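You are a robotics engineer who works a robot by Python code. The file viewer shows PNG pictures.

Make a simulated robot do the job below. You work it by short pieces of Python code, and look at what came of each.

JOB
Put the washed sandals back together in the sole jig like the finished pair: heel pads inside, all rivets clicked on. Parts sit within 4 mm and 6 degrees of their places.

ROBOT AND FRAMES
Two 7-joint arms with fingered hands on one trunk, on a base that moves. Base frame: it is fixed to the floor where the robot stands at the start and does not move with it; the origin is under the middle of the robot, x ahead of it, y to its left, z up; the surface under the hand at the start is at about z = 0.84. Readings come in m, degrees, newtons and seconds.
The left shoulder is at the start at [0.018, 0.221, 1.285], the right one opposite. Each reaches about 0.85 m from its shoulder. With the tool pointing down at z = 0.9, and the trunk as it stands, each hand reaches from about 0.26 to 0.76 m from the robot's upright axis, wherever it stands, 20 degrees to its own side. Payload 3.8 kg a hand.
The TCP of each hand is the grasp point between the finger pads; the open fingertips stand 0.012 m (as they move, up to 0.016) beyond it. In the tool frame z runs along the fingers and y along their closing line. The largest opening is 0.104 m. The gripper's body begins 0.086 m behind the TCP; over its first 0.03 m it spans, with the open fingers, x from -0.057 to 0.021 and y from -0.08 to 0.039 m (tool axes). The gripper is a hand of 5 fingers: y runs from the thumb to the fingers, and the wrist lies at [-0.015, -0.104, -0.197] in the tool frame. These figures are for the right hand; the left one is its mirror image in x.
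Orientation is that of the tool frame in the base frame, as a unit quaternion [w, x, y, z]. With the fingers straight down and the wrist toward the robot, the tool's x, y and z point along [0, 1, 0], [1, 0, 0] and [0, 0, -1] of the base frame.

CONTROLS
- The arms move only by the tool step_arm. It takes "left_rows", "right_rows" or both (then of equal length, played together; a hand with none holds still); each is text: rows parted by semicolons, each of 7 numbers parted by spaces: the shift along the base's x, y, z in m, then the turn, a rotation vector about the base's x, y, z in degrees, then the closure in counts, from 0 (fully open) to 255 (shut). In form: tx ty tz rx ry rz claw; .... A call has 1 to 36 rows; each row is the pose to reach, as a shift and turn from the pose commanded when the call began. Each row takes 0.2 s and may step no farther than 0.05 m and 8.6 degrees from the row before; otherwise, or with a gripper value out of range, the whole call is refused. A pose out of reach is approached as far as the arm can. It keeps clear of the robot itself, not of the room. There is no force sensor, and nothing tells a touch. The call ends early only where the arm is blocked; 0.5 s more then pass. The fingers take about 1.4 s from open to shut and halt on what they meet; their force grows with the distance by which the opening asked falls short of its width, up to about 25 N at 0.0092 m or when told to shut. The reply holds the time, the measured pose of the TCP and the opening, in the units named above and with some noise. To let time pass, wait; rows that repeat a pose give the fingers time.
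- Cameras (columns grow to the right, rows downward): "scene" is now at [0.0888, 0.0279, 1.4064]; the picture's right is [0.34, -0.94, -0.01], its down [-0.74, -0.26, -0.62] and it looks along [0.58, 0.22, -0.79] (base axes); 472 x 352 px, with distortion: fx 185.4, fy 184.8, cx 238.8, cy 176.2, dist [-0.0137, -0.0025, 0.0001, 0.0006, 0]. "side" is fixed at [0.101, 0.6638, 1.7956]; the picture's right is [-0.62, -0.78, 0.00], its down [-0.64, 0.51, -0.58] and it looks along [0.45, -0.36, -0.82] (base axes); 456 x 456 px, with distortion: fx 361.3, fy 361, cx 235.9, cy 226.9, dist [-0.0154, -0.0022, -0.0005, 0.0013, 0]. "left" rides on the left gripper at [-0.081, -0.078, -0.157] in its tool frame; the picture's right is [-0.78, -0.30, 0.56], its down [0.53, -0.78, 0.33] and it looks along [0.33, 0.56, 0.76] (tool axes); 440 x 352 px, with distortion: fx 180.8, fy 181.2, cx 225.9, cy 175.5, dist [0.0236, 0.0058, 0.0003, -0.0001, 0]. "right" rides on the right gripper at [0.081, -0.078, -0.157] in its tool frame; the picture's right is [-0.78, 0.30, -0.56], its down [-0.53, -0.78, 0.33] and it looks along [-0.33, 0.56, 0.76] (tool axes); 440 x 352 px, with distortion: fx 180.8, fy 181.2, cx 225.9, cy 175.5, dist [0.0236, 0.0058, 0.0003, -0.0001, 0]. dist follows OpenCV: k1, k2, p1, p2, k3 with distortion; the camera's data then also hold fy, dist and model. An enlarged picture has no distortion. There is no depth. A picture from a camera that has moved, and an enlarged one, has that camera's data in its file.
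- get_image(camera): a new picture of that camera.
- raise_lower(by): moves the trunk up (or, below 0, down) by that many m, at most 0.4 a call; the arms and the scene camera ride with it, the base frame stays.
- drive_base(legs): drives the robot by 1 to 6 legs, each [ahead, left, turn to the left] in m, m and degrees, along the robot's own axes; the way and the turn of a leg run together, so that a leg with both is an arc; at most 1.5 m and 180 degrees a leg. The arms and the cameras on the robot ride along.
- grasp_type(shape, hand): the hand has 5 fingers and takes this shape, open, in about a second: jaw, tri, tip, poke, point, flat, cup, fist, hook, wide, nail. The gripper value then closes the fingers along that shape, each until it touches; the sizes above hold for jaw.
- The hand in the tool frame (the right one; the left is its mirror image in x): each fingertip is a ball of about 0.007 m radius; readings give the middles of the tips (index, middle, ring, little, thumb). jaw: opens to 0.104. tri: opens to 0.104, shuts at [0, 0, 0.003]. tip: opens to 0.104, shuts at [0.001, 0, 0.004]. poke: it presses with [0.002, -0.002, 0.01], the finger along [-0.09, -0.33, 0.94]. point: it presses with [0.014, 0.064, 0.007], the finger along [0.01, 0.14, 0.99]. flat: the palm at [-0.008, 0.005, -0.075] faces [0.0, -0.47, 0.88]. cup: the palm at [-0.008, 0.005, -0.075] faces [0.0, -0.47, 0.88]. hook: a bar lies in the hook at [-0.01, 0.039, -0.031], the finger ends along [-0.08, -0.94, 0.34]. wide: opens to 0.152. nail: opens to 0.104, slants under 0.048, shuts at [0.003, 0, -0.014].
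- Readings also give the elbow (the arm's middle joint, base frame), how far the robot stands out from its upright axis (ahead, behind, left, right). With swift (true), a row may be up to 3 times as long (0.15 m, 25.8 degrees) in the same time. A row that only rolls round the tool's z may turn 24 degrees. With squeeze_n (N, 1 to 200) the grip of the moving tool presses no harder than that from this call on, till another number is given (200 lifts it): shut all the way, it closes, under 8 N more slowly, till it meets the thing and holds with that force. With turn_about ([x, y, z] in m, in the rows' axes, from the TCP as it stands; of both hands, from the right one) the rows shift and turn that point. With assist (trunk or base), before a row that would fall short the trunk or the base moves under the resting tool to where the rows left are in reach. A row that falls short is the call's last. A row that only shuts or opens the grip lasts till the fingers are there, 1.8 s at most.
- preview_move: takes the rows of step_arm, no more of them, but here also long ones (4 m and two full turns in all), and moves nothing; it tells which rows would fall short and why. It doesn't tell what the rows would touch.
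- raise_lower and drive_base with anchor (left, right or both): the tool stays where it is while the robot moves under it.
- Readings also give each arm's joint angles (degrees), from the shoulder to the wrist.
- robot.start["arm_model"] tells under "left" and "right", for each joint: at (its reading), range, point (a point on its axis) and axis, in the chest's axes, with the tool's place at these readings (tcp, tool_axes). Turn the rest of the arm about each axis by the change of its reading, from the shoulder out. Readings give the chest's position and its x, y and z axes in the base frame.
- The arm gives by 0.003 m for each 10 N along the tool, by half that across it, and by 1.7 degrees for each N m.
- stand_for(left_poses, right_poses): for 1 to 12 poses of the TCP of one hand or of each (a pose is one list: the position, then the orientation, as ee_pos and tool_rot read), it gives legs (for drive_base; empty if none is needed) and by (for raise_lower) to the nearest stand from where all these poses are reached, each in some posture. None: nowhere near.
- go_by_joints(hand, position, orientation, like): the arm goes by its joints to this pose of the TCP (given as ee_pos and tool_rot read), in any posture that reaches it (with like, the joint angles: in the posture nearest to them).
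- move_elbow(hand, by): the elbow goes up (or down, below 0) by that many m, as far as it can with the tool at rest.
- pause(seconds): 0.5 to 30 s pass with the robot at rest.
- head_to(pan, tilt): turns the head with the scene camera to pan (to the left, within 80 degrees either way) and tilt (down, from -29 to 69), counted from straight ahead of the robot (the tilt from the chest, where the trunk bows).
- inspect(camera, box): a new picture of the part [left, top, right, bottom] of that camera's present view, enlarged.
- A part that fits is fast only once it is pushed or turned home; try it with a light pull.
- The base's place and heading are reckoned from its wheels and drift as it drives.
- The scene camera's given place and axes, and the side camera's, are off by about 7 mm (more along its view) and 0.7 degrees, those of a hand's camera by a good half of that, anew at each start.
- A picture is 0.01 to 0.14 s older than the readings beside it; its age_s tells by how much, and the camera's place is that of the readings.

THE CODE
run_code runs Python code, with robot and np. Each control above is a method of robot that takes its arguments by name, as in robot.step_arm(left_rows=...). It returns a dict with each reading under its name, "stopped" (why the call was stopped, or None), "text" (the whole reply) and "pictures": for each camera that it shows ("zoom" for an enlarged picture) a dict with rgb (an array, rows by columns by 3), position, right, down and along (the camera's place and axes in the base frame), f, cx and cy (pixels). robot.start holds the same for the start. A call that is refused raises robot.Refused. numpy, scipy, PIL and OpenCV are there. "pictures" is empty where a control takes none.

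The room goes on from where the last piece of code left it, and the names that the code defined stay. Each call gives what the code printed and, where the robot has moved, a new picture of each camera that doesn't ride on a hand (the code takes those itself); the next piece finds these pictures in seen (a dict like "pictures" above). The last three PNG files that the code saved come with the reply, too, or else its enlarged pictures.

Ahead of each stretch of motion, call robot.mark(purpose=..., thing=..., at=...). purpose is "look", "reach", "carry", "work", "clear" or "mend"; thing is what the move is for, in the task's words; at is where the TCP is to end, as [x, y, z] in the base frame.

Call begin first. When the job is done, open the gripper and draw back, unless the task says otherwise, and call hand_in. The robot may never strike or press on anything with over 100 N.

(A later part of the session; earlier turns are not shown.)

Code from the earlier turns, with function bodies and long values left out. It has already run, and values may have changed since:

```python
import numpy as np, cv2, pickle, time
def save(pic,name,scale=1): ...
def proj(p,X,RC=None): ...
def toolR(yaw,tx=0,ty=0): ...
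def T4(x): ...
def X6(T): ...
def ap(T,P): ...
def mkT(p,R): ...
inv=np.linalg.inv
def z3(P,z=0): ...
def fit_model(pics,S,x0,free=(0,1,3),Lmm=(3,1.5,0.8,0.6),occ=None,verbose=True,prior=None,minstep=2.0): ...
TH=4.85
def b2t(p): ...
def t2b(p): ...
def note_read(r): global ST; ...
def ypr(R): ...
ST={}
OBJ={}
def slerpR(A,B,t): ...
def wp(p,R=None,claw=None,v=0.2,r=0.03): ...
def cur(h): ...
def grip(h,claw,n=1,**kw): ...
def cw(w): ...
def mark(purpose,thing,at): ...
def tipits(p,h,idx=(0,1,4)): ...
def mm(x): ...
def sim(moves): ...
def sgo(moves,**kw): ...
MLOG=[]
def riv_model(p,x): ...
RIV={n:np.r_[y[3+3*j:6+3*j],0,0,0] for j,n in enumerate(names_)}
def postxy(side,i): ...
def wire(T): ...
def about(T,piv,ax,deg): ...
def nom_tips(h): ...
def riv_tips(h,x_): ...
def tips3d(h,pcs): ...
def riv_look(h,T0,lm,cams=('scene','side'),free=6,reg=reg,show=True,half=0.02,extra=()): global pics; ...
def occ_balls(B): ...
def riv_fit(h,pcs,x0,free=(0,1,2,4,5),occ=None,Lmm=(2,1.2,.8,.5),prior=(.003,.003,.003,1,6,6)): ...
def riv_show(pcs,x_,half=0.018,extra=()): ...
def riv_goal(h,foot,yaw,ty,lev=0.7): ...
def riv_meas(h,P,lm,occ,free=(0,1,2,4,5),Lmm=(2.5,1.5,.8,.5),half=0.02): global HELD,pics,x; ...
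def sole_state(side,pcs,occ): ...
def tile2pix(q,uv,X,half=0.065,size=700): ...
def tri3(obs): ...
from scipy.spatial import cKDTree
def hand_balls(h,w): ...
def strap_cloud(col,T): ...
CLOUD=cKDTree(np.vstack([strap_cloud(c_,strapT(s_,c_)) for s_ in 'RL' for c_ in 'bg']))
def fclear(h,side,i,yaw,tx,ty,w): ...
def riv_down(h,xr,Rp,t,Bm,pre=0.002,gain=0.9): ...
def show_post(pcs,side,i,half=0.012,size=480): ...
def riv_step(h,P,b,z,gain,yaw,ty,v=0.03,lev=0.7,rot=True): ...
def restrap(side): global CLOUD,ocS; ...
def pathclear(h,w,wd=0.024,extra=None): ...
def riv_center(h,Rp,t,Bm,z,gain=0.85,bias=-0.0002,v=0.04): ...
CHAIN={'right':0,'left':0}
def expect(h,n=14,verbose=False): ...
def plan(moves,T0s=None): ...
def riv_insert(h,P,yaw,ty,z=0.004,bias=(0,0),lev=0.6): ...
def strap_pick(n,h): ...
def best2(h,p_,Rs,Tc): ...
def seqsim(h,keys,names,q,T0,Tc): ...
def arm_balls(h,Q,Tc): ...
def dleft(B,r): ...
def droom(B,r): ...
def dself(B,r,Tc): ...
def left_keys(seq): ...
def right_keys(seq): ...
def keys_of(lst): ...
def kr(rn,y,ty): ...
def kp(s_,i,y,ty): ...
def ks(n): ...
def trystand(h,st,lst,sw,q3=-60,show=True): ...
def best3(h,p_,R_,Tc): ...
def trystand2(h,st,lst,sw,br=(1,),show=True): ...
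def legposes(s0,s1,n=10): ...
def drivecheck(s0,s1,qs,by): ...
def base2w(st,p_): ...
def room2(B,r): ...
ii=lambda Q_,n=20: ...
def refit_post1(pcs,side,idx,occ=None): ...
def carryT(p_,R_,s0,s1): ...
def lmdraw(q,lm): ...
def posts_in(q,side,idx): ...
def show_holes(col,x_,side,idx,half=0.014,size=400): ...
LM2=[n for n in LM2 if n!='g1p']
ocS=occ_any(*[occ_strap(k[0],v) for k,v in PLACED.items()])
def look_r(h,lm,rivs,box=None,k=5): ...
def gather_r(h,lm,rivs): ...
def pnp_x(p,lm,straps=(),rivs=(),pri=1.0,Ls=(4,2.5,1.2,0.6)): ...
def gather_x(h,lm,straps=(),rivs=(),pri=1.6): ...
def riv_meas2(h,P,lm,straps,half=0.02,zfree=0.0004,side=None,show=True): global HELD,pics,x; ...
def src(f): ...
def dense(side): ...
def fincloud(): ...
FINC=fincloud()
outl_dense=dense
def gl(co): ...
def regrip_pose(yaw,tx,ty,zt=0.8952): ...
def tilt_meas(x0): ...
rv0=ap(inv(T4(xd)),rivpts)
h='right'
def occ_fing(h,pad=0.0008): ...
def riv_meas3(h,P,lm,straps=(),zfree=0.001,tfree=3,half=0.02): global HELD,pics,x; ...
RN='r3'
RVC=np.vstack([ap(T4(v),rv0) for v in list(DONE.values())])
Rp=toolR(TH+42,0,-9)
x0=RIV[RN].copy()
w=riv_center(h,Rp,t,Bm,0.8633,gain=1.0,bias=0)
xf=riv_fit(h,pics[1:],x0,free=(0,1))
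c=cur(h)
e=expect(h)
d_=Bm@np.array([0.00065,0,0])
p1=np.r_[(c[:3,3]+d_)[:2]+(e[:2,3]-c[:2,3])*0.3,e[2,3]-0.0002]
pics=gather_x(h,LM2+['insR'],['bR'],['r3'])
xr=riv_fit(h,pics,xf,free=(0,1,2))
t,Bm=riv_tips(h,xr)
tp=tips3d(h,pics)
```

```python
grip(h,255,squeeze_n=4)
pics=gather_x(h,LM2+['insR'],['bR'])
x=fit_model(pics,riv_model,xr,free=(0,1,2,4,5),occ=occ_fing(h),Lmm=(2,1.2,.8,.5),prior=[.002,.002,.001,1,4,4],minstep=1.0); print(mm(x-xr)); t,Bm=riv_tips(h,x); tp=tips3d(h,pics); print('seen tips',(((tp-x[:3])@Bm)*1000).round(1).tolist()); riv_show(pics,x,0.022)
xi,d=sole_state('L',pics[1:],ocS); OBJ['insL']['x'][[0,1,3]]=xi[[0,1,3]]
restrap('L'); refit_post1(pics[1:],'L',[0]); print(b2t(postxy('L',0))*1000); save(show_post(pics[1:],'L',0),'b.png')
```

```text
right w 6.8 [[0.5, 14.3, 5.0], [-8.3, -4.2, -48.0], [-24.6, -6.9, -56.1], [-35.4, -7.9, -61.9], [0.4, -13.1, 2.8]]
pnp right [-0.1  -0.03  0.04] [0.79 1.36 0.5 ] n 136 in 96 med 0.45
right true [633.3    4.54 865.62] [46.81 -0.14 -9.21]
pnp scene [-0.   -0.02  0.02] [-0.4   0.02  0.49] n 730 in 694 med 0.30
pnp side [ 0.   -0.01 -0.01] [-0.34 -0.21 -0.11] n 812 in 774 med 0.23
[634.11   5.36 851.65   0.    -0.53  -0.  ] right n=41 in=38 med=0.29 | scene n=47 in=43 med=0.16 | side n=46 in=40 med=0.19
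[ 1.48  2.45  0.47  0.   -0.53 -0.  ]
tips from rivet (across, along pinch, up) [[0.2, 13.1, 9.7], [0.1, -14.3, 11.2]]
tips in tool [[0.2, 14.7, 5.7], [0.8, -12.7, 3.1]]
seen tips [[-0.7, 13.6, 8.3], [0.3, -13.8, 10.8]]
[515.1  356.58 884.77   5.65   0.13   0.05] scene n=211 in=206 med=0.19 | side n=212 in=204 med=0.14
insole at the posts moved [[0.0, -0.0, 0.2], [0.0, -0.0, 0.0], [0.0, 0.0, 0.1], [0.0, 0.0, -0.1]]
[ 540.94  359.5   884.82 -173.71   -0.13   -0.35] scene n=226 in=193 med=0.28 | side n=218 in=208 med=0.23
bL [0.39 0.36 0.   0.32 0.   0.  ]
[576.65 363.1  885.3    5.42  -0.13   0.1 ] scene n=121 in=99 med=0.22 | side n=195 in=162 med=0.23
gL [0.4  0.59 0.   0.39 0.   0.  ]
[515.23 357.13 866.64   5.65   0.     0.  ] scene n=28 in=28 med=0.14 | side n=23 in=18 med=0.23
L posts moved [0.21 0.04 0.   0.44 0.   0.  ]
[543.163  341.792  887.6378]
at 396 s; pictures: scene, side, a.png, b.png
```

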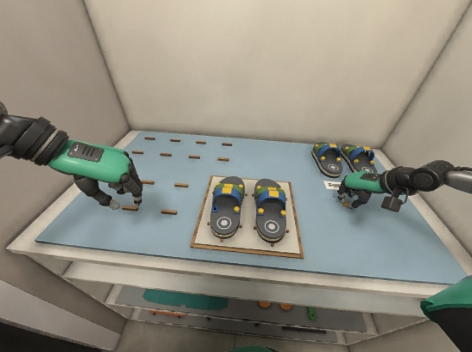

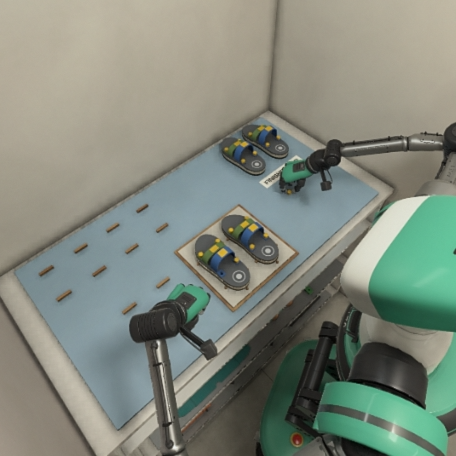

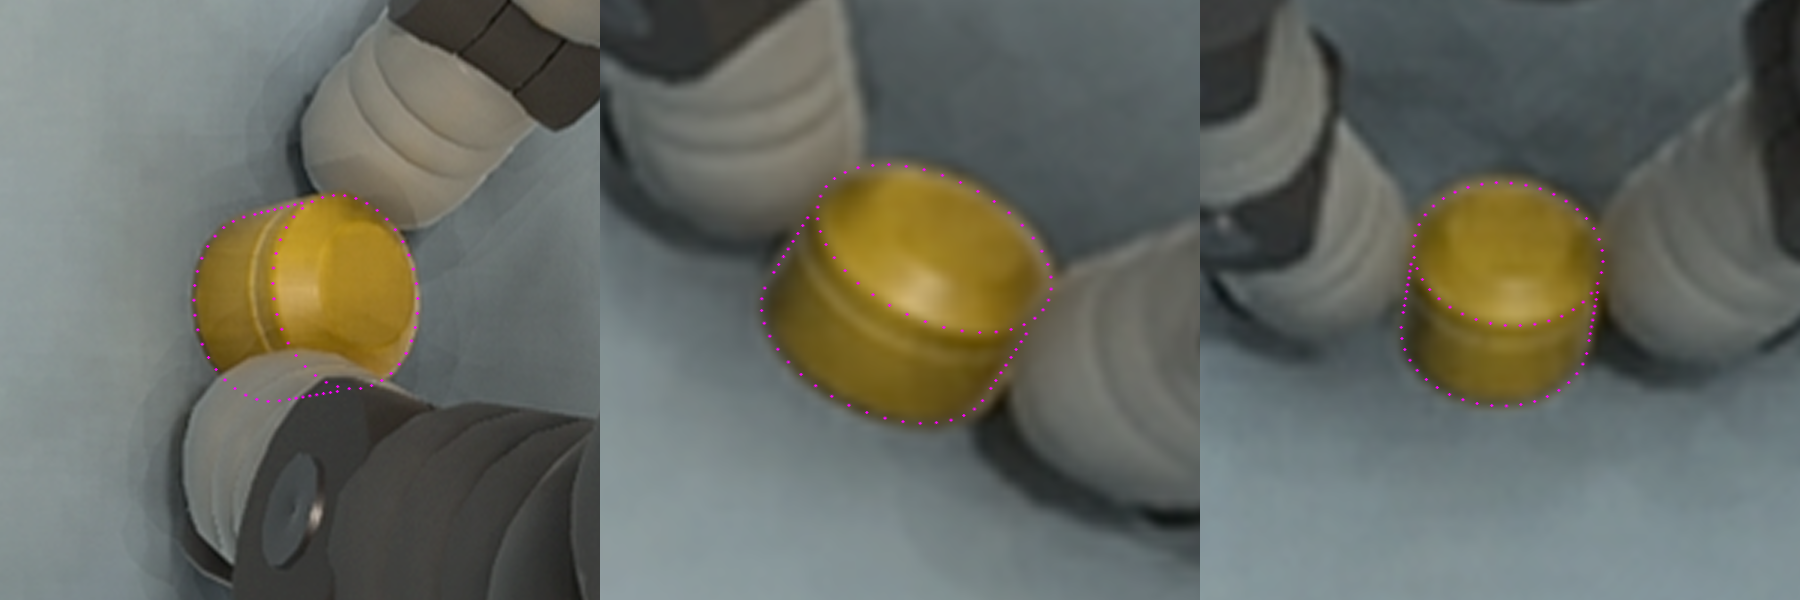

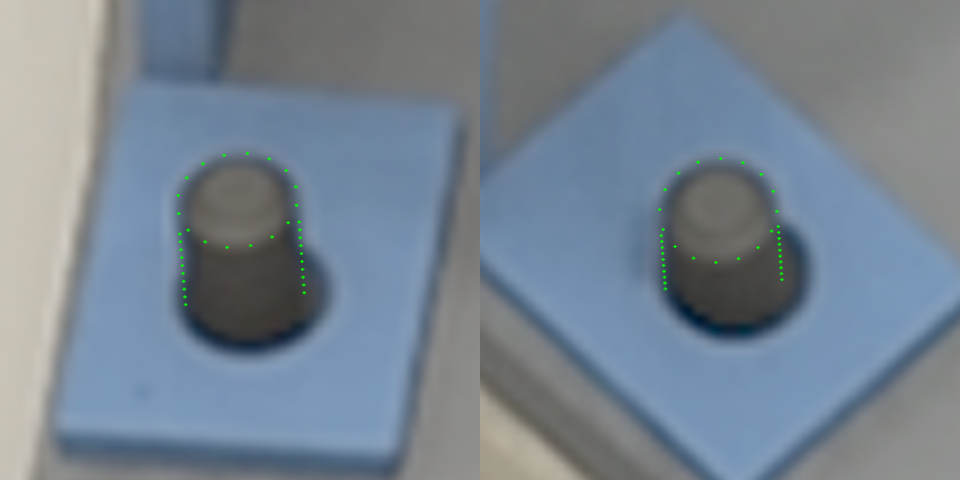

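```python
e=expect(h)
sgo({h:[wp(e[:3,3]+[0,0,0.0012],None,None,v=0.01)]},hold=2)
print(np.array(ST[h+'_fingertips'])[[0,1,4]]*1000)
pics=gather_x(h,LM2+['insR'],['bR']); x_=x.copy()
x=fit_model(pics,riv_model,x_,free=(0,1,2,4,5),occ=occ_fing(h),Lmm=(2.5,1.2,.8,.5),prior=[.002,.002,.001,1,4,4],minstep=1.0); print(mm(x-x_)); t,Bm=riv_tips(h,x); tp=tips3d(h,pics); print('seen tips',(((tp-x[:3])@Bm)*1000).round(1).tolist()); riv_show(pics,x,0.022)
```

```text
sim right 2 rows q [ 63. 110. -77. 117.  90. -29. -14.] sw 104 cl min 0.031 end 0.031 jm min 27 end 27 d 0.374
right 4 rows; off [ 1.1 -0.8 -0.1] [-0.16  0.29 -0.01]
right p [628.7 -10.4 865.4] ypr [45.8   0.11 -9.12] w 5.8 tip q [ 63. 110. -77. 117.  90. -29. -14.] E [ 0.261 -0.243  1.193] cl 0.026
t 397.2 base [0.0638, 0.2407, 25.7] chest [0.0715, 0.2432, 1.1517] out [0.499, 0.372, 0.513, 0.562]
[[  0.1  11.6   5.2]
 [ -8.3  -3.7 -54.1]
 [  0.  -11.5   3.3]]
pnp right [-0.05 -0.06  0.05] [-0.81  1.45  0.34] n 131 in 86 med 0.37
right true [632.65   3.3  865.59] [46.85  0.15 -9.07]
pnp scene [ 0.   -0.02  0.01] [-0.45  0.11  0.51] n 729 in 694 med 0.28
pnp side [ 0.   -0.01 -0.01] [-0.33 -0.21 -0.12] n 810 in 772 med 0.23
[633.38   3.6  851.36   0.     0.15  -0.89] right n=31 in=26 med=0.39 | scene n=34 in=34 med=0.20 | side n=33 in=31 med=0.16
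[-0.74 -1.77 -0.29  0.    0.68 -0.88]
tips from rivet (across, along pinch, up) [[0.6, 10.9, 9.9], [0.4, -12.2, 11.5]]
tips in tool [[1.1, 12.8, 4.1], [0.1, -11.8, 3.7]]
seen tips [[0.8, 12.1, 9.9], [-0.1, -12.5, 10.6]]
at 397 s; pictures: scene, side, a.png
```

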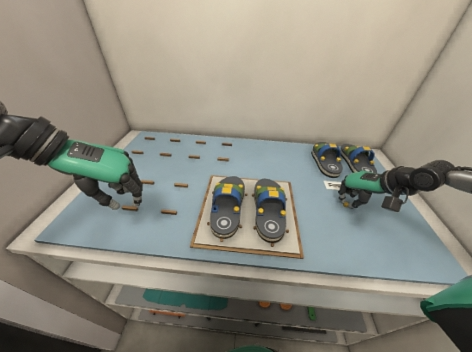

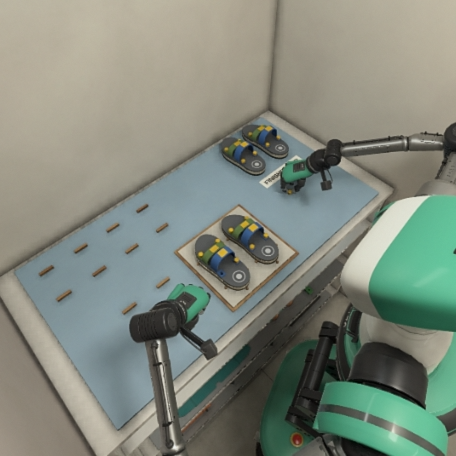

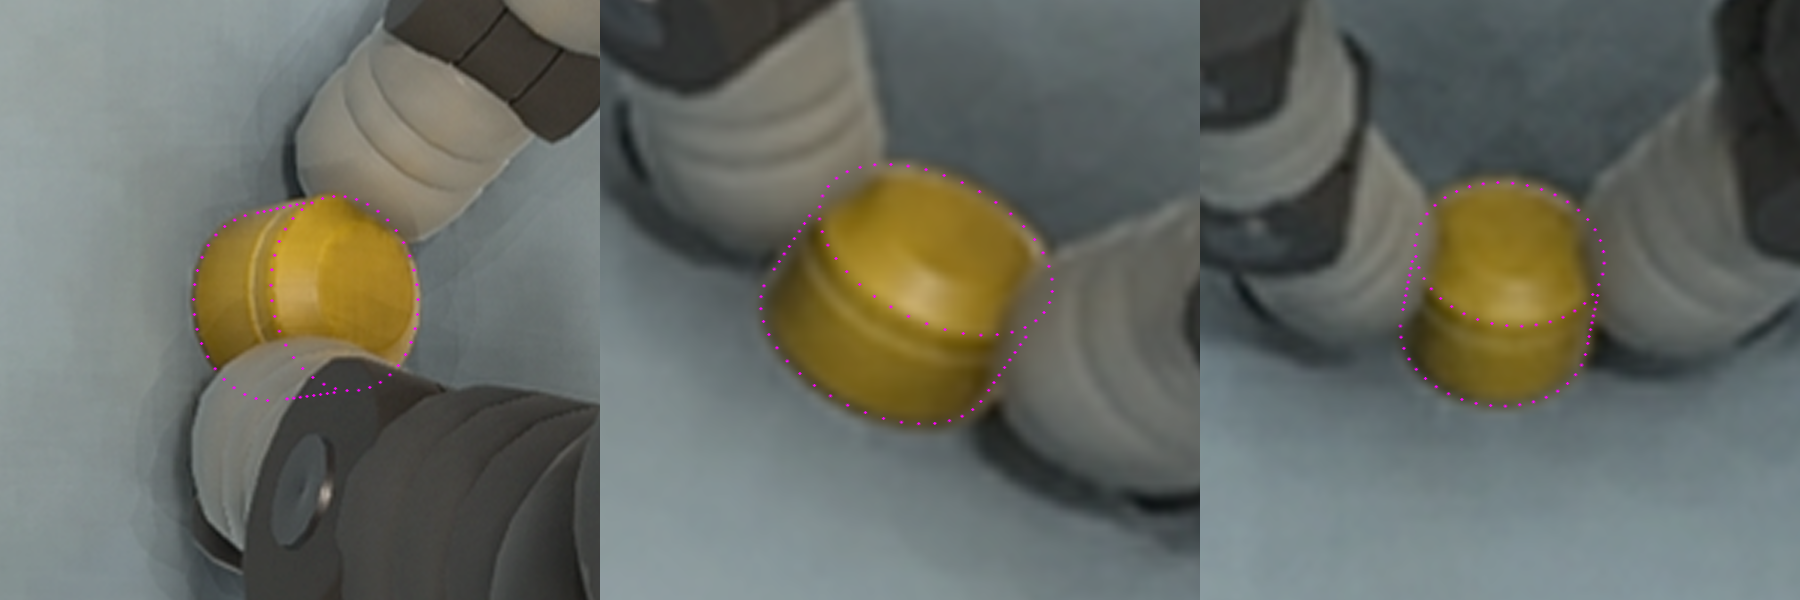

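```python
HELD=inv(cur(h))@T4(x); SIDE,PI,YAW,TY='L',0,TH+90,-9; P=postxy(SIDE,PI); c=cur(h)
mark('carry','rivet',riv_goal(h,P,YAW,TY,0.2)[0])
sgo({h:[wp(c[:3,3]+[0,0,0.009],None,None,v=0.022)]})
pics=gather_x(h,LM2+['insR'],['bR']); x0=X6(cur(h)@HELD)
x=fit_model(pics,riv_model,x0,free=(0,1,2,4,5),occ=occ_fing(h),Lmm=(2.5,1.2,.8,.5),prior=[.002,.002,.002,1,4,4],minstep=1.0); print('in hand change',mm(x-x0)); t,Bm=riv_tips(h,x); tp=tips3d(h,pics); print('seen tips',(((tp-x[:3])@Bm)*1000).round(1).tolist()); riv_show(pics,x,0.022); HELD=inv(cur(h))@T4(x); print(np.array(ST[h+'_fingertips'])[[0,1,4]]*1000)
c=cur(h); p1,R1=riv_goal(h,P+[0,0,0.0135],YAW,TY,lev=0.2); print(ypr(R1)-[TH,0,0])
w=[wp(c[:3,3]+t2b([0.003,0.03,0.05]),slerpR(c[:3,:3],R1,0.08),None,v=0.09,r=0.025),wp(t2b([0.615,0.10,0.968]),slerpR(c[:3,:3],R1,0.45),None,v=0.16,r=0.04),wp(t2b([0.565,0.285,0.970]),slerpR(c[:3,:3],R1,0.9),None,v=0.17,r=0.04),wp(np.r_[(p1+t2b([-0.014,0,0]))[:2],0.955],R1,None,v=0.13,r=0.02),wp(p1+t2b([-0.002,0,0.012]),R1,None,v=0.09,r=0.006),wp(p1,R1,None,v=0.045)]
pathclear(h,w,0.012,np.vstack([FINC,RVC])); sim({h:w})
pl=plan({h:w})[h][1]
SOLE=cKDTree(np.vstack([ap(T4(OBJ['ins'+s_]['x']),z3(o.mean(0)+(o-o.mean(0))*f,0)) for s_ in 'RL' for o in [outl_dense(s_)[::4]] for f in(1,.85,.7,.55,.4,.2)]+[RVC]))
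print('rivet clear',[round(float(min(SOLE.query(ap(mkT(r_[0],r_[1])@HELD,rv0))[0].min(),CLOUD.query(ap(mkT(r_[0],r_[1])@HELD,rv0))[0].min())*1000)) for r_ in pl])
```

```text
sim right 5 rows q [ 64. 110. -76. 118.  91. -30. -14.] sw 103 cl min 0.030 end 0.030 jm min 26 end 26 d 0.373
right 5 rows; off [-0.9  0.7 -1.6] [-0.01  0.13 -0.01]
right p [627.8  -9.6 872.8] ypr [45.8   0.2  -9.03] w 6.1 tip q [ 64. 110. -76. 118.  91. -30. -14.] E [ 0.254 -0.241  1.194] cl 0.025
t 398.5 base [0.0638, 0.2407, 25.7] chest [0.0717, 0.2429, 1.1517] out [0.499, 0.373, 0.512, 0.562]
pnp right [-0.12 -0.05 -0.02] [-0.8   1.03  0.59] n 149 in 97 med 0.42
right true [631.71   3.37 873.27] [46.84  0.32 -9.04]
pnp scene [-0.   -0.01  0.02] [-0.36  0.11  0.46] n 726 in 687 med 0.29
pnp side [ 0.   -0.01 -0.01] [-0.34 -0.23 -0.11] n 808 in 773 med 0.23
[632.53   3.83 858.45  -0.02   4.73  -4.16] right n=35 in=28 med=0.28 | scene n=37 in=29 med=0.34 | side n=38 in=26 med=0.26
in hand change [ 0.13  0.19 -0.58  0.    4.68 -3.4 ]
tips from rivet (across, along pinch, up) [[0.5, 11.0, 10.5], [0.4, -13.3, 12.1]]
tips in tool [[1.3, 11.9, 4.3], [0.7, -12.7, 3.9]]
seen tips [[0.9, 11.0, 10.3], [0.4, -13.6, 11.0]]
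[[  1.4  11.9   3.8]
 [ -8.3  -3.9 -52.6]
 [ -0.1 -12.4   4.1]]
[90.1038  1.3249 -9.0488]
clear [90.7, 96.1, 104.8, 116.4, 126.2, 104.8, 86.6, 70.6, 52.4, 32.2, 21.9, 21.5, 33.8, 26.0, 16.4, 17.4, 19.7, 11.6, 7.6, 7.4, 7.3]
[[630, -48, 877], [631, -41, 889], [632, -32, 904], [632, -20, 918], [630, 2, 931], [625, 30, 942], [621, 58, 952], [616, 87, 962], [610, 117, 967], [602, 149, 969], [593, 180, 969], [585, 211, 969], [577, 242, 970], [567, 272, 969], [556, 297, 966], [544, 318, 961], [533, 337, 953], [537, 341, 937], [541, 341, 925], [543, 341, 918], [543, 341, 916]]
sim right 21 rows q [ 72.  52. -66. 118.  73. -63.  -8.] sw 76 cl min 0.030 end 0.103 jm min 19 end 26 d 0.371
rivet clear [186, 178, 169, 157, 139, 115, 93, 75, 54, 31, 17, 19, 36, 28, 15, 11, 19, 12, 7, 6, 6]
at 399 s; pictures: scene, side, a.png
```

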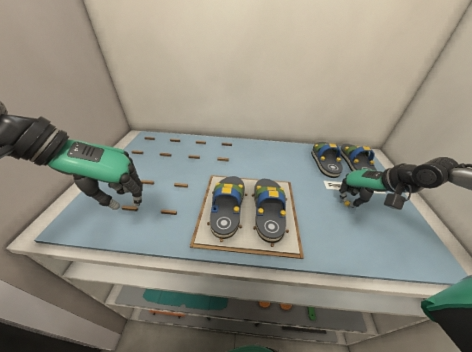

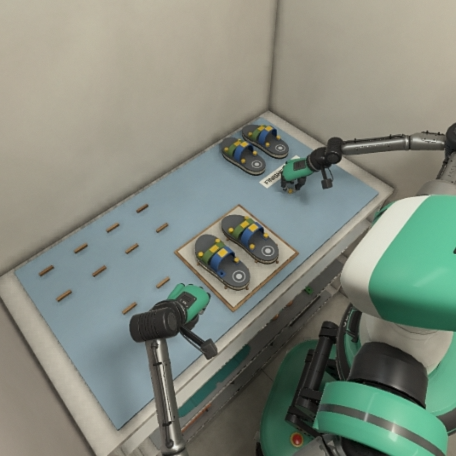

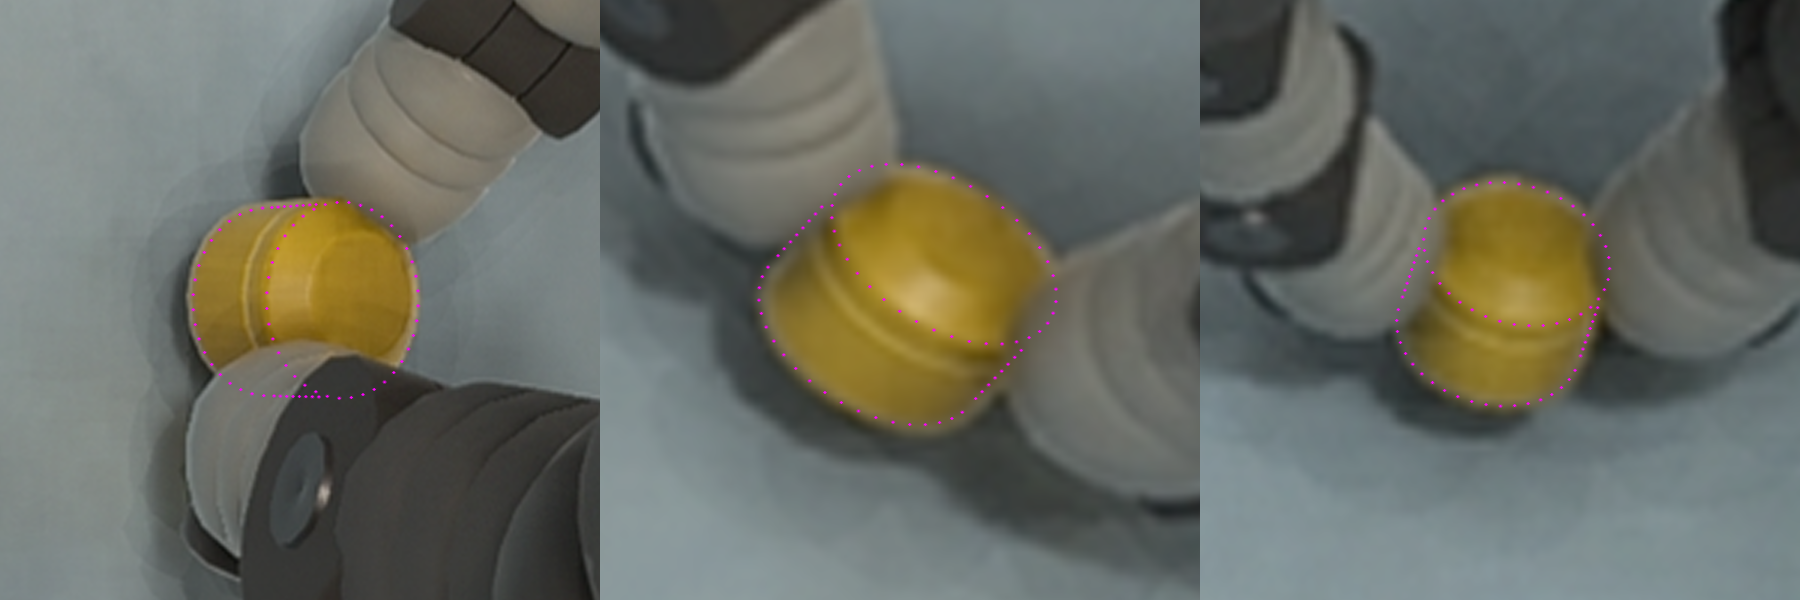

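```python
pa=pics[0]; xa=x.copy(); Ha=HELD.copy()
note_read(robot.pause(seconds=1.5))
pics=gather_x(h,LM2+['insR'],['bR']); x0=X6(cur(h)@HELD)
x=fit_model(pics,riv_model,x0,free=(0,1,2,4,5),occ=occ_fing(h),Lmm=(2.5,1.2,.8,.5),prior=[.002,.002,.002,1,4,4],minstep=1.0); print('in hand change',mm(x-x0)); t,Bm=riv_tips(h,x); print(np.array(ST[h+'_fingertips'])[[0,1,4]]*1000)
uv=proj(pa,ap(T4(xa),[0,0,0.005])); u0,v0=int(uv[0]),int(uv[1]); A=pa['rgb'][v0-90:v0+90,u0-90:u0+90]; B_=pics[0]['rgb'][v0-90:v0+90,u0-90:u0+90]
D=np.clip(128+3*(B_.astype(int)-A.astype(int)),0,255).astype(np.uint8)
save(cv2.resize(np.hstack([A,B_,D]),None,fx=3.4,fy=3.4,interpolation=cv2.INTER_CUBIC),'a.png')
```

```text
pnp right [-0.12 -0.06 -0.02] [-0.8   1.11  0.59] n 147 in 93 med 0.40
right true [631.94   3.32 872.91] [46.83  0.34 -9.02]
pnp scene [-0.   -0.01  0.02] [-0.43  0.14  0.5 ] n 722 in 686 med 0.29
pnp side [ 0.   -0.01 -0.01] [-0.34 -0.23 -0.12] n 807 in 768 med 0.23
[632.9    4.38 858.15  -0.03   6.14  -5.33] right n=31 in=28 med=0.21 | scene n=41 in=34 med=0.18 | side n=40 in=30 med=0.36
in hand change [ 0.14  0.6   0.05  0.    1.41 -1.2 ]
tips from rivet (across, along pinch, up) [[0.2, 9.6, 10.4], [0.0, -14.4, 12.1]]
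[[  0.9  11.1   5.4]
 [ -8.3  -3.9 -52.6]
 [  0.3 -13.    3.4]]
at 400 s; pictures: scene, side, a.png
```

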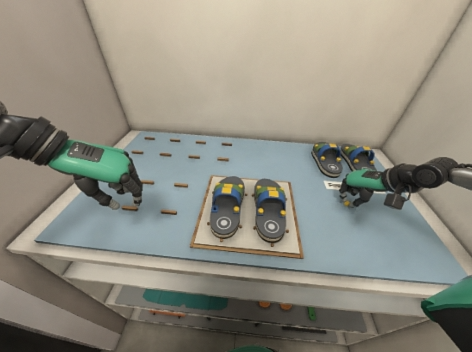

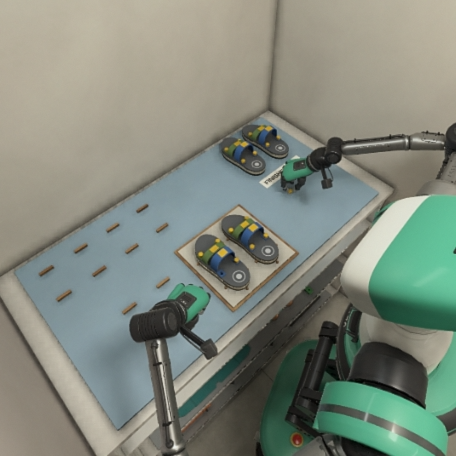

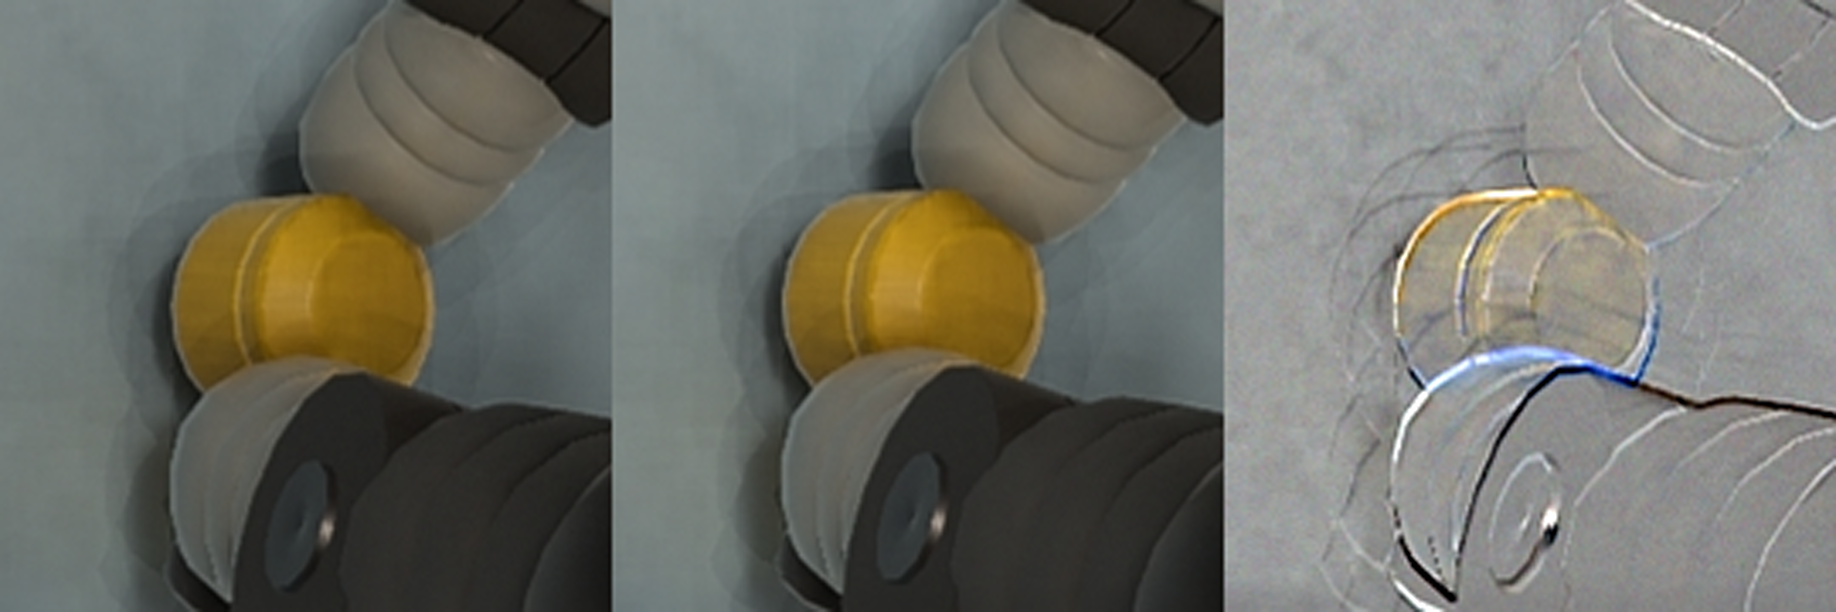

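```python
HELD=inv(cur(h))@T4(x); c=cur(h); Rp=toolR(TH+42,0.5,-5.5)
mid=ap(T4(x),[0,0,0.007]); spot=np.r_[mid[:2],0.8513]
g=spot+[0,0,0.0082]-Rp@[0.0005,0,0.0037]; print((g-c[:3,3])*1000)
mark('mend','rivet',g)
e=expect(h,verbose=True)
w=[wp(np.r_[g[:2],0.8662],Rp,255,v=0.02,r=0.0002),wp(np.r_[g[:2],0.8652],Rp,cw(0.020),v=0.01,r=0.0002),wp(np.r_[g[:2],0.8635],Rp,cw(0.020),v=0.01)]
print([(round(r_[0][2]*1000,1),round(r_[2])) for r_ in plan({h:w})[h][1]])
sgo({h:w})
pics=gather_x(h,LM2+['insR'],['bR']); xf=riv_fit(h,pics[1:],np.r_[spot[:2],0.851,0,0,0],free=(0,1),Lmm=(3,2,1.2,.8,.5)); RIV[RN]=xf.copy()
pics=gather_x(h,LM2+['insR'],['bR'],['r3']); expect(h,verbose=True)
xr=riv_fit(h,pics,xf,free=(0,1,2)); print(mm(xr-xf)); t,Bm=riv_tips(h,xr); tp=tips3d(h,pics); print('seen tips',(((tp-xr[:3])@Bm)*1000).round(1).tolist()); riv_show(pics,xr,0.03,tipits(pics[0],h,(0,4)))
```

```text
[ 0.4327  0.2372 -9.6829]
now off its mean by [-0.4 -0.  -1.4] n 5
[(np.float64(873.7), 255), (np.float64(871.0), 255), (np.float64(867.6), 255), (np.float64(865.8), 237), (np.float64(865.2), 208), (np.float64(863.8), 206), (np.float64(863.5), 206)]
sim right 7 rows q [ 64. 109. -78. 115.  98. -31. -19.] sw 103 cl min 0.030 end 0.031 jm min 27 end 29 d 0.386
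right 7 rows; off [-1.1 -0.  -0.5] [ 0.16 -0.38 -0.02]
right p [627.4  -9.5 862.6] ypr [45.76  0.   -5.67] w 22.3 tip q [ 64. 109. -78. 115.  98. -30. -20.] E [ 0.264 -0.243  1.19 ] cl 0.026
t 402.4 base [0.0638, 0.2407, 25.7] chest [0.0713, 0.2431, 1.1517] out [0.498, 0.373, 0.513, 0.562]
pnp right [ 0.05 -0.03  0.07] [0.37 0.56 1.48] n 145 in 136 med 0.23
right true [632.62   3.51 864.  ] [46.84 -0.04 -5.59]
pnp scene [-0.   -0.02  0.02] [-0.37  0.1   0.47] n 726 in 691 med 0.29
pnp side [ 0.   -0.01 -0.01] [-0.34 -0.22 -0.12] n 810 in 773 med 0.23
[631.98   3.86 851.     0.     0.     0.  ] scene n=72 in=72 med=0.19 | side n=72 in=69 med=0.23
pnp right [-0.01  0.08 -0.02] [0.58 1.49 1.22] n 198 in 185 med 0.38
right true [633.09   4.14 863.98] [46.84 -0.02 -5.75]
pnp scene [-0.   -0.02  0.02] [-0.37  0.11  0.46] n 724 in 689 med 0.28
pnp side [ 0.   -0.01 -0.01] [-0.33 -0.21 -0.12] n 810 in 773 med 0.23
now off its mean by [0.4 0.5 0.3] n 6
[632.06   3.82 850.93   0.     0.     0.  ] right n=62 in=53 med=0.39 | scene n=72 in=72 med=0.20 | side n=72 in=67 med=0.20
[ 0.07 -0.04 -0.07  0.    0.    0.  ]
tips from rivet (across, along pinch, up) [[-0.1, 18.0, 8.8], [-0.3, -17.3, 10.3]]
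tips in tool [[0.5, 16.8, 4.3], [0.6, -17.4, 3.0]]
seen tips [[-0.5, 17.8, 8.8], [-0.2, -16.4, 10.0]]
at 402 s; pictures: scene, side, a.png
```

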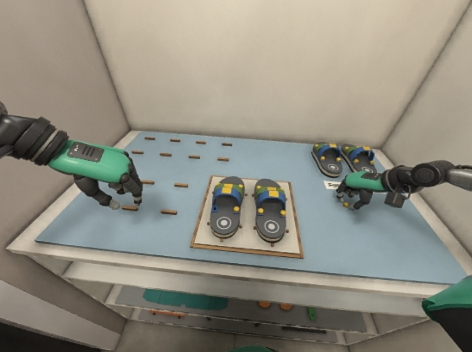

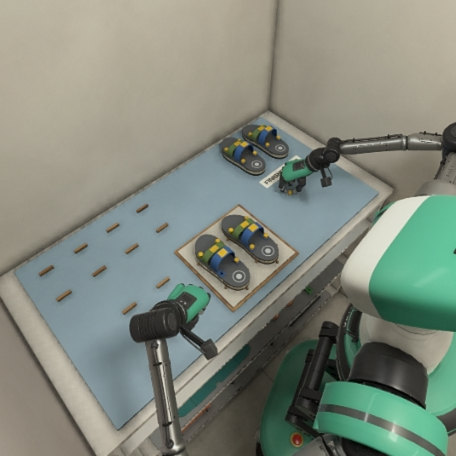

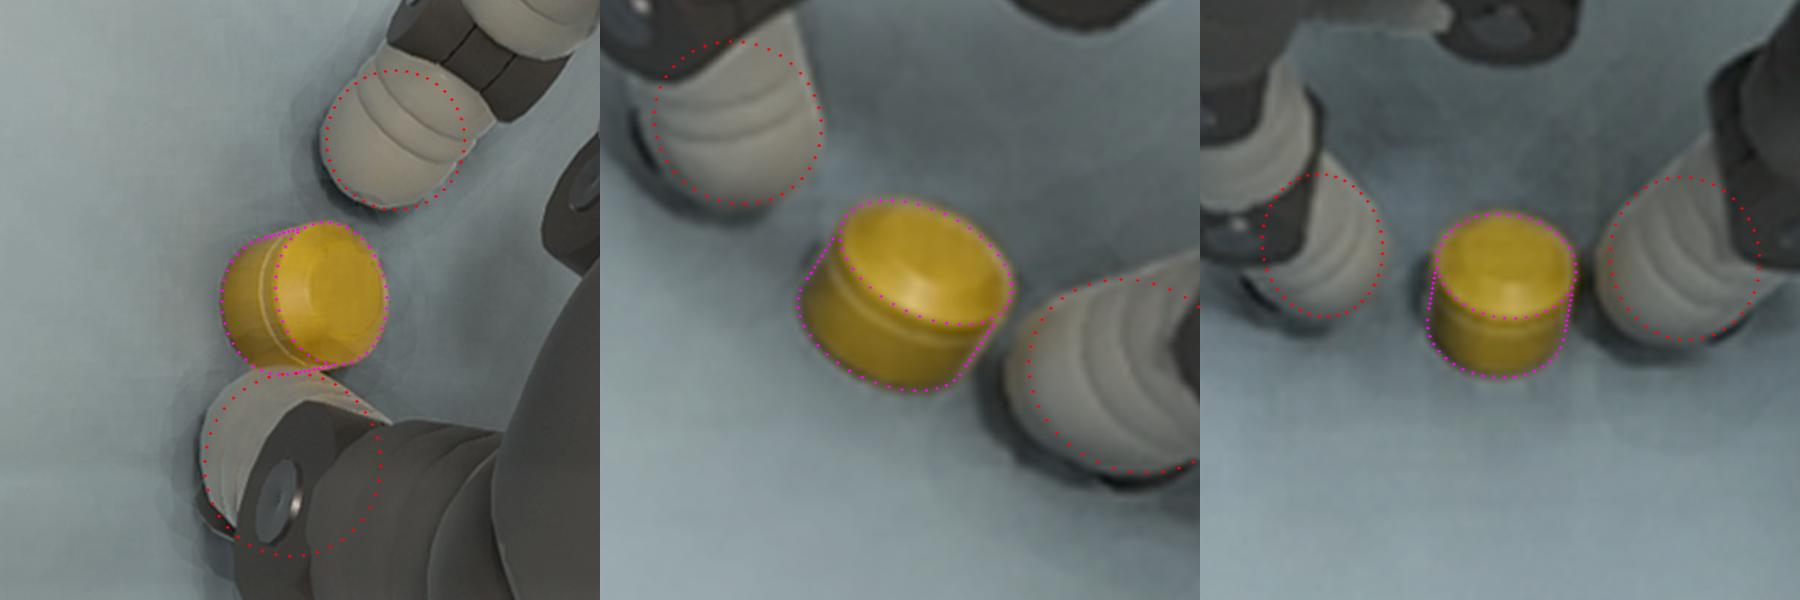

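```python
grip(h,255,n=4,squeeze_n=4)
pics=gather_x(h,LM2+['insR'],['bR'])
x=fit_model(pics,riv_model,xr,free=(0,1,2,4,5),occ=occ_fing(h),Lmm=(2.5,1.2,.8,.5),prior=[.002,.002,.001,1,4,4],minstep=1.0); print(mm(x-xr)); t,Bm=riv_tips(h,x); tp=tips3d(h,pics); print('seen tips',(((tp-x[:3])@Bm)*1000).round(1).tolist()); riv_show(pics,x,0.022)
```

```text
right w 9.2 [[0.8, 10.0, 4.6], [-7.8, -2.1, -54.3], [-25.0, -6.6, -61.1], [-36.1, -9.0, -66.9], [0.4, -13.7, 3.7]]
pnp right [ 0.04 -0.02  0.04] [0.57 0.72 1.49] n 148 in 138 med 0.24
right true [632.81   3.95 864.57] [46.85 -0.08 -5.6 ]
pnp scene [-0.   -0.01  0.02] [-0.34  0.09  0.45] n 726 in 693 med 0.29
pnp side [ 0.   -0.01 -0.01] [-0.34 -0.22 -0.1 ] n 807 in 770 med 0.23
[633.     4.02 850.26   0.     0.19  -0.29] right n=30 in=19 med=0.44 | scene n=37 in=36 med=0.15 | side n=37 in=33 med=0.16
[ 0.95  0.2  -0.66  0.    0.19 -0.29]
tips from rivet (across, along pinch, up) [[0.6, 9.8, 10.1], [0.3, -13.9, 11.6]]
tips in tool [[0.9, 11.5, 4.9], [-0.4, -12.6, 4.1]]
seen tips [[0.5, 11.4, 9.3], [-0.7, -12.7, 10.2]]
at 404 s; pictures: scene, side, a.png
```

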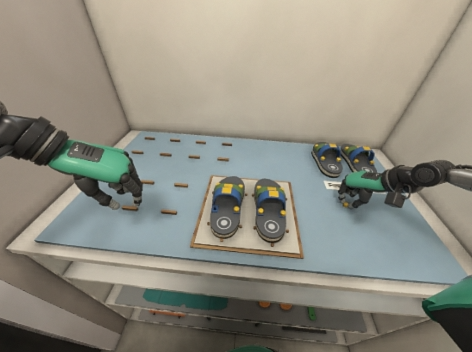

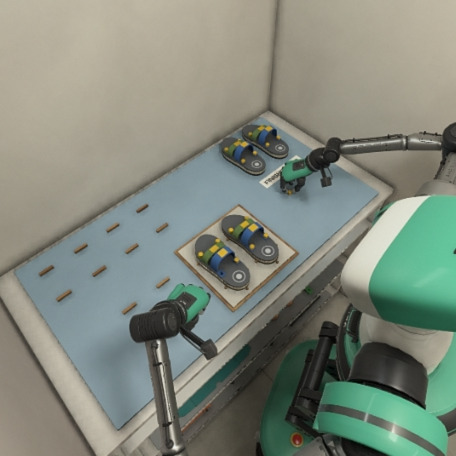

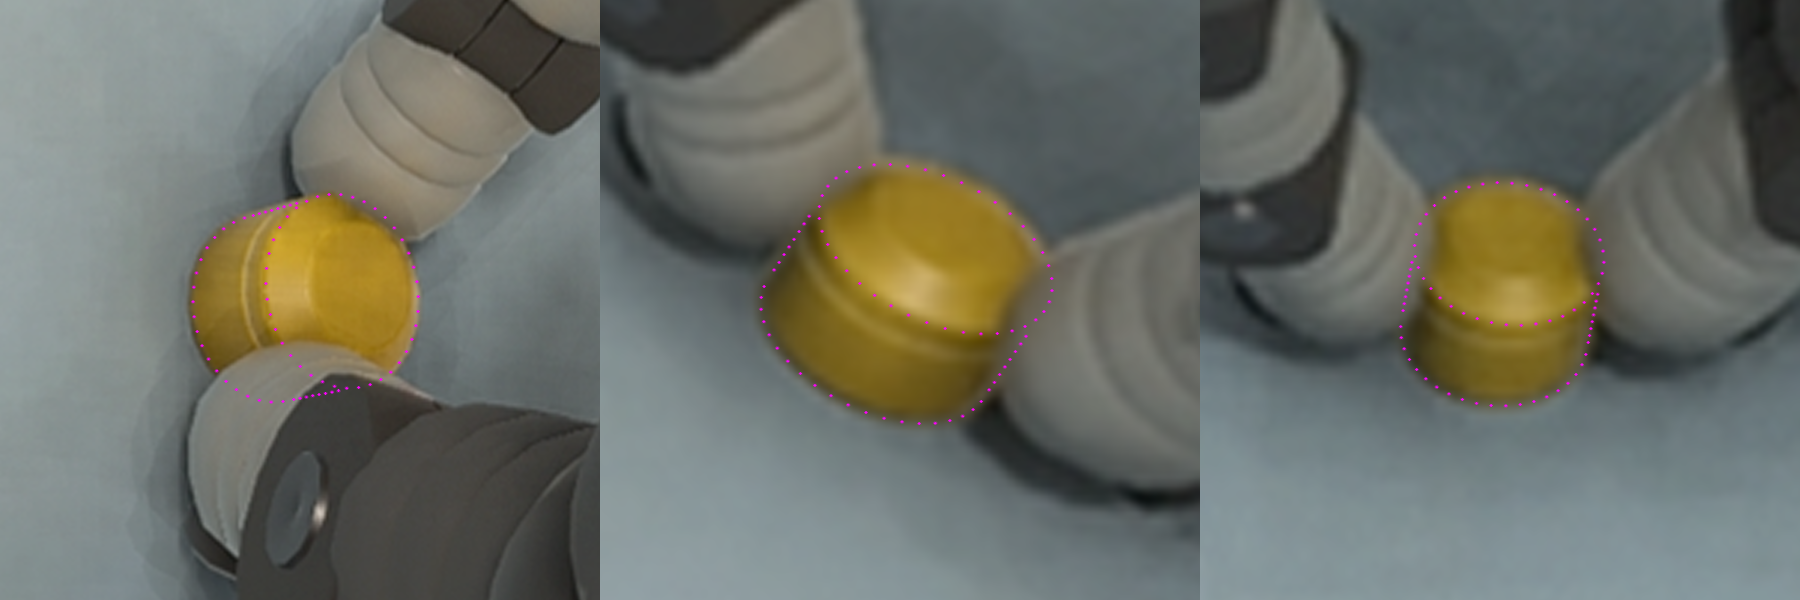

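```python
HELD=inv(cur(h))@T4(x); TY=-6; c=cur(h)
mark('carry','rivet',riv_goal(h,P,YAW,TY,0.2)[0])
sgo({h:[wp(c[:3,3]+[0,0,0.008],None,None,v=0.022)]})
pics=gather_x(h,LM2+['insR'],['bR']); x0=X6(cur(h)@HELD)
x=fit_model(pics,riv_model,x0,free=(0,1,2,4,5),occ=occ_fing(h),Lmm=(2.5,1.2,.8,.5),prior=[.002,.002,.002,1,4,4],minstep=1.0); print('in hand change',mm(x-x0)); t,Bm=riv_tips(h,x); tp=tips3d(h,pics); print('seen tips',(((tp-x[:3])@Bm)*1000).round(1).tolist()); riv_show(pics,x,0.022); HELD=inv(cur(h))@T4(x); print(np.array(ST[h+'_fingertips'])[[0,1,4]]*1000)
```

```text
sim right 5 rows q [ 65. 109. -77. 115.  99. -31. -20.] sw 103 cl min 0.031 end 0.031 jm min 29 end 29 d 0.384
right 5 rows; off [-1.4 -0.9 -0.6] [-0.26  0.27 -0.08]
right p [625.9 -10.  870.5] ypr [45.71  0.33 -5.63] w 8.1 tip q [ 64. 110. -77. 115.  98. -31. -20.] E [ 0.26  -0.241  1.193] cl 0.026
t 405.4 base [0.0638, 0.2407, 25.7] chest [0.0721, 0.2435, 1.1521] out [0.499, 0.372, 0.512, 0.561]
pnp right [-0.04  0.    0.02] [0.54 2.06 0.55] n 154 in 101 med 0.55
right true [631.35   4.18 871.  ] [46.76  0.35 -5.63]
pnp scene [-0.   -0.01  0.01] [-0.44  0.15  0.45] n 720 in 687 med 0.28
pnp side [ 0.   -0.01 -0.01] [-0.33 -0.23 -0.11] n 807 in 770 med 0.23
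[631.02   4.54 856.81  -0.11   4.62  -4.51] right n=31 in=27 med=0.20 | scene n=37 in=29 med=0.25 | side n=37 in=27 med=0.35
in hand change [-0.46  0.38  0.11  0.    4.76 -4.49]
tips from rivet (across, along pinch, up) [[-0.0, 9.9, 9.9], [-0.3, -13.8, 11.5]]
tips in tool [[1.5, 11.0, 4.0], [0.5, -13.4, 3.4]]
seen tips [[0.6, 10.9, 10.0], [-0.3, -13.5, 10.9]]
[[  0.8  10.    4.6]
 [ -7.8  -2.1 -54.3]
 [  0.4 -13.7   3.7]]
at 405 s; pictures: scene, side, a.png
```

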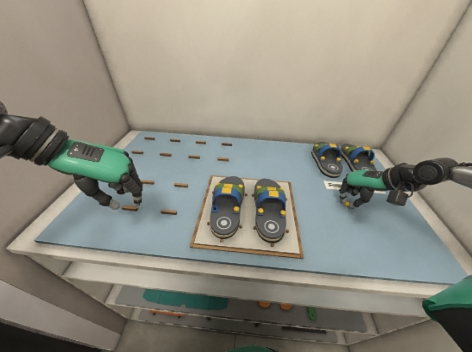

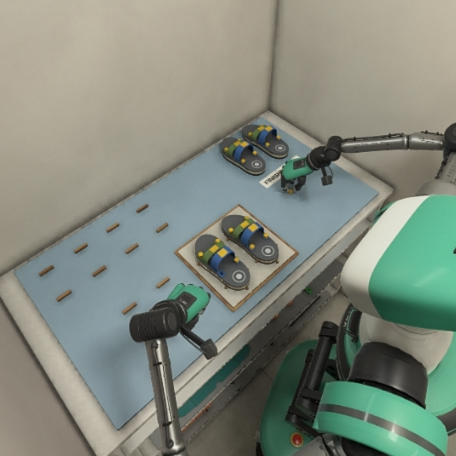

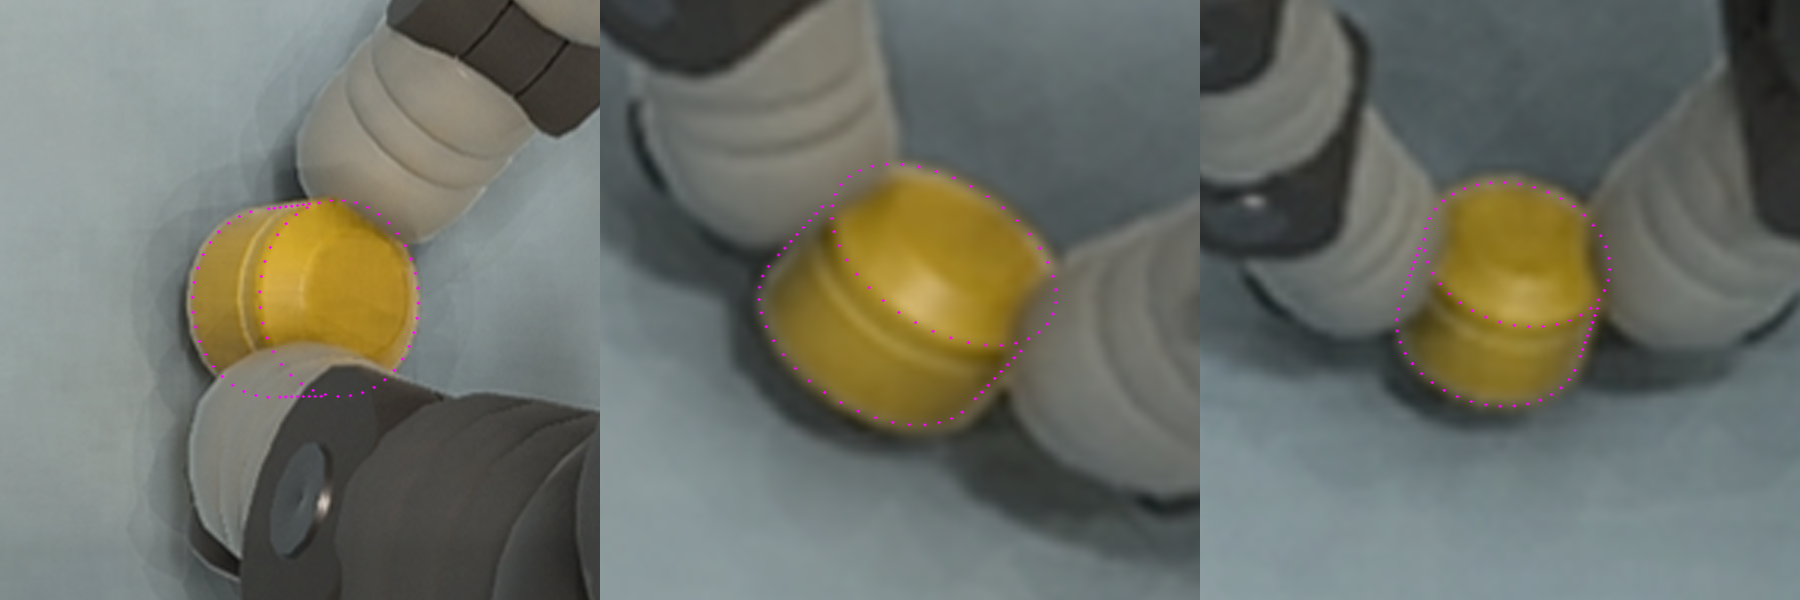

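```python
pa=pics[0]; xa=x.copy(); Ha=HELD.copy()
note_read(robot.pause(seconds=1.5))
pics=gather_x(h,LM2+['insR'],['bR']); x0=X6(cur(h)@HELD)
x=fit_model(pics,riv_model,x0,free=(0,1,2,4,5),occ=occ_fing(h),Lmm=(2.5,1.2,.8,.5),prior=[.002,.002,.002,1,4,4],minstep=1.0); print('in hand change',mm(x-x0)); t,Bm=riv_tips(h,x); print(np.array(ST[h+'_fingertips'])[[0,1,4]]*1000)
uv=proj(pa,ap(T4(xa),[0,0,0.005])); u0,v0=int(uv[0]),int(uv[1]); A=pa['rgb'][v0-90:v0+90,u0-90:u0+90]; B_=pics[0]['rgb'][v0-90:v0+90,u0-90:u0+90]
D=np.clip(128+3*(B_.astype(int)-A.astype(int)),0,255).astype(np.uint8)
save(cv2.resize(np.hstack([A,B_,D]),None,fx=3.4,fy=3.4,interpolation=cv2.INTER_CUBIC),'a.png')
```

```text
pnp right [-0.06 -0.01  0.02] [0.56 2.2  0.64] n 156 in 106 med 0.56
right true [631.25   4.25 870.99] [46.77  0.38 -5.65]
pnp scene [-0.   -0.01  0.02] [-0.44  0.14  0.49] n 724 in 688 med 0.28
pnp side [ 0.   -0.01 -0.01] [-0.34 -0.24 -0.1 ] n 807 in 770 med 0.23
[630.91   4.8  856.81  -0.1    4.92  -4.75] right n=31 in=28 med=0.23 | scene n=37 in=29 med=0.22 | side n=38 in=28 med=0.35
in hand change [-0.01  0.19  0.02  0.    0.33 -0.25]
tips from rivet (across, along pinch, up) [[-0.1, 9.8, 9.8], [-0.4, -13.9, 11.5]]
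[[  0.8  10.    4.6]
 [ -8.2  -3.  -55.3]
 [  0.4 -13.7   3.7]]
at 407 s; pictures: scene, side, a.png
```

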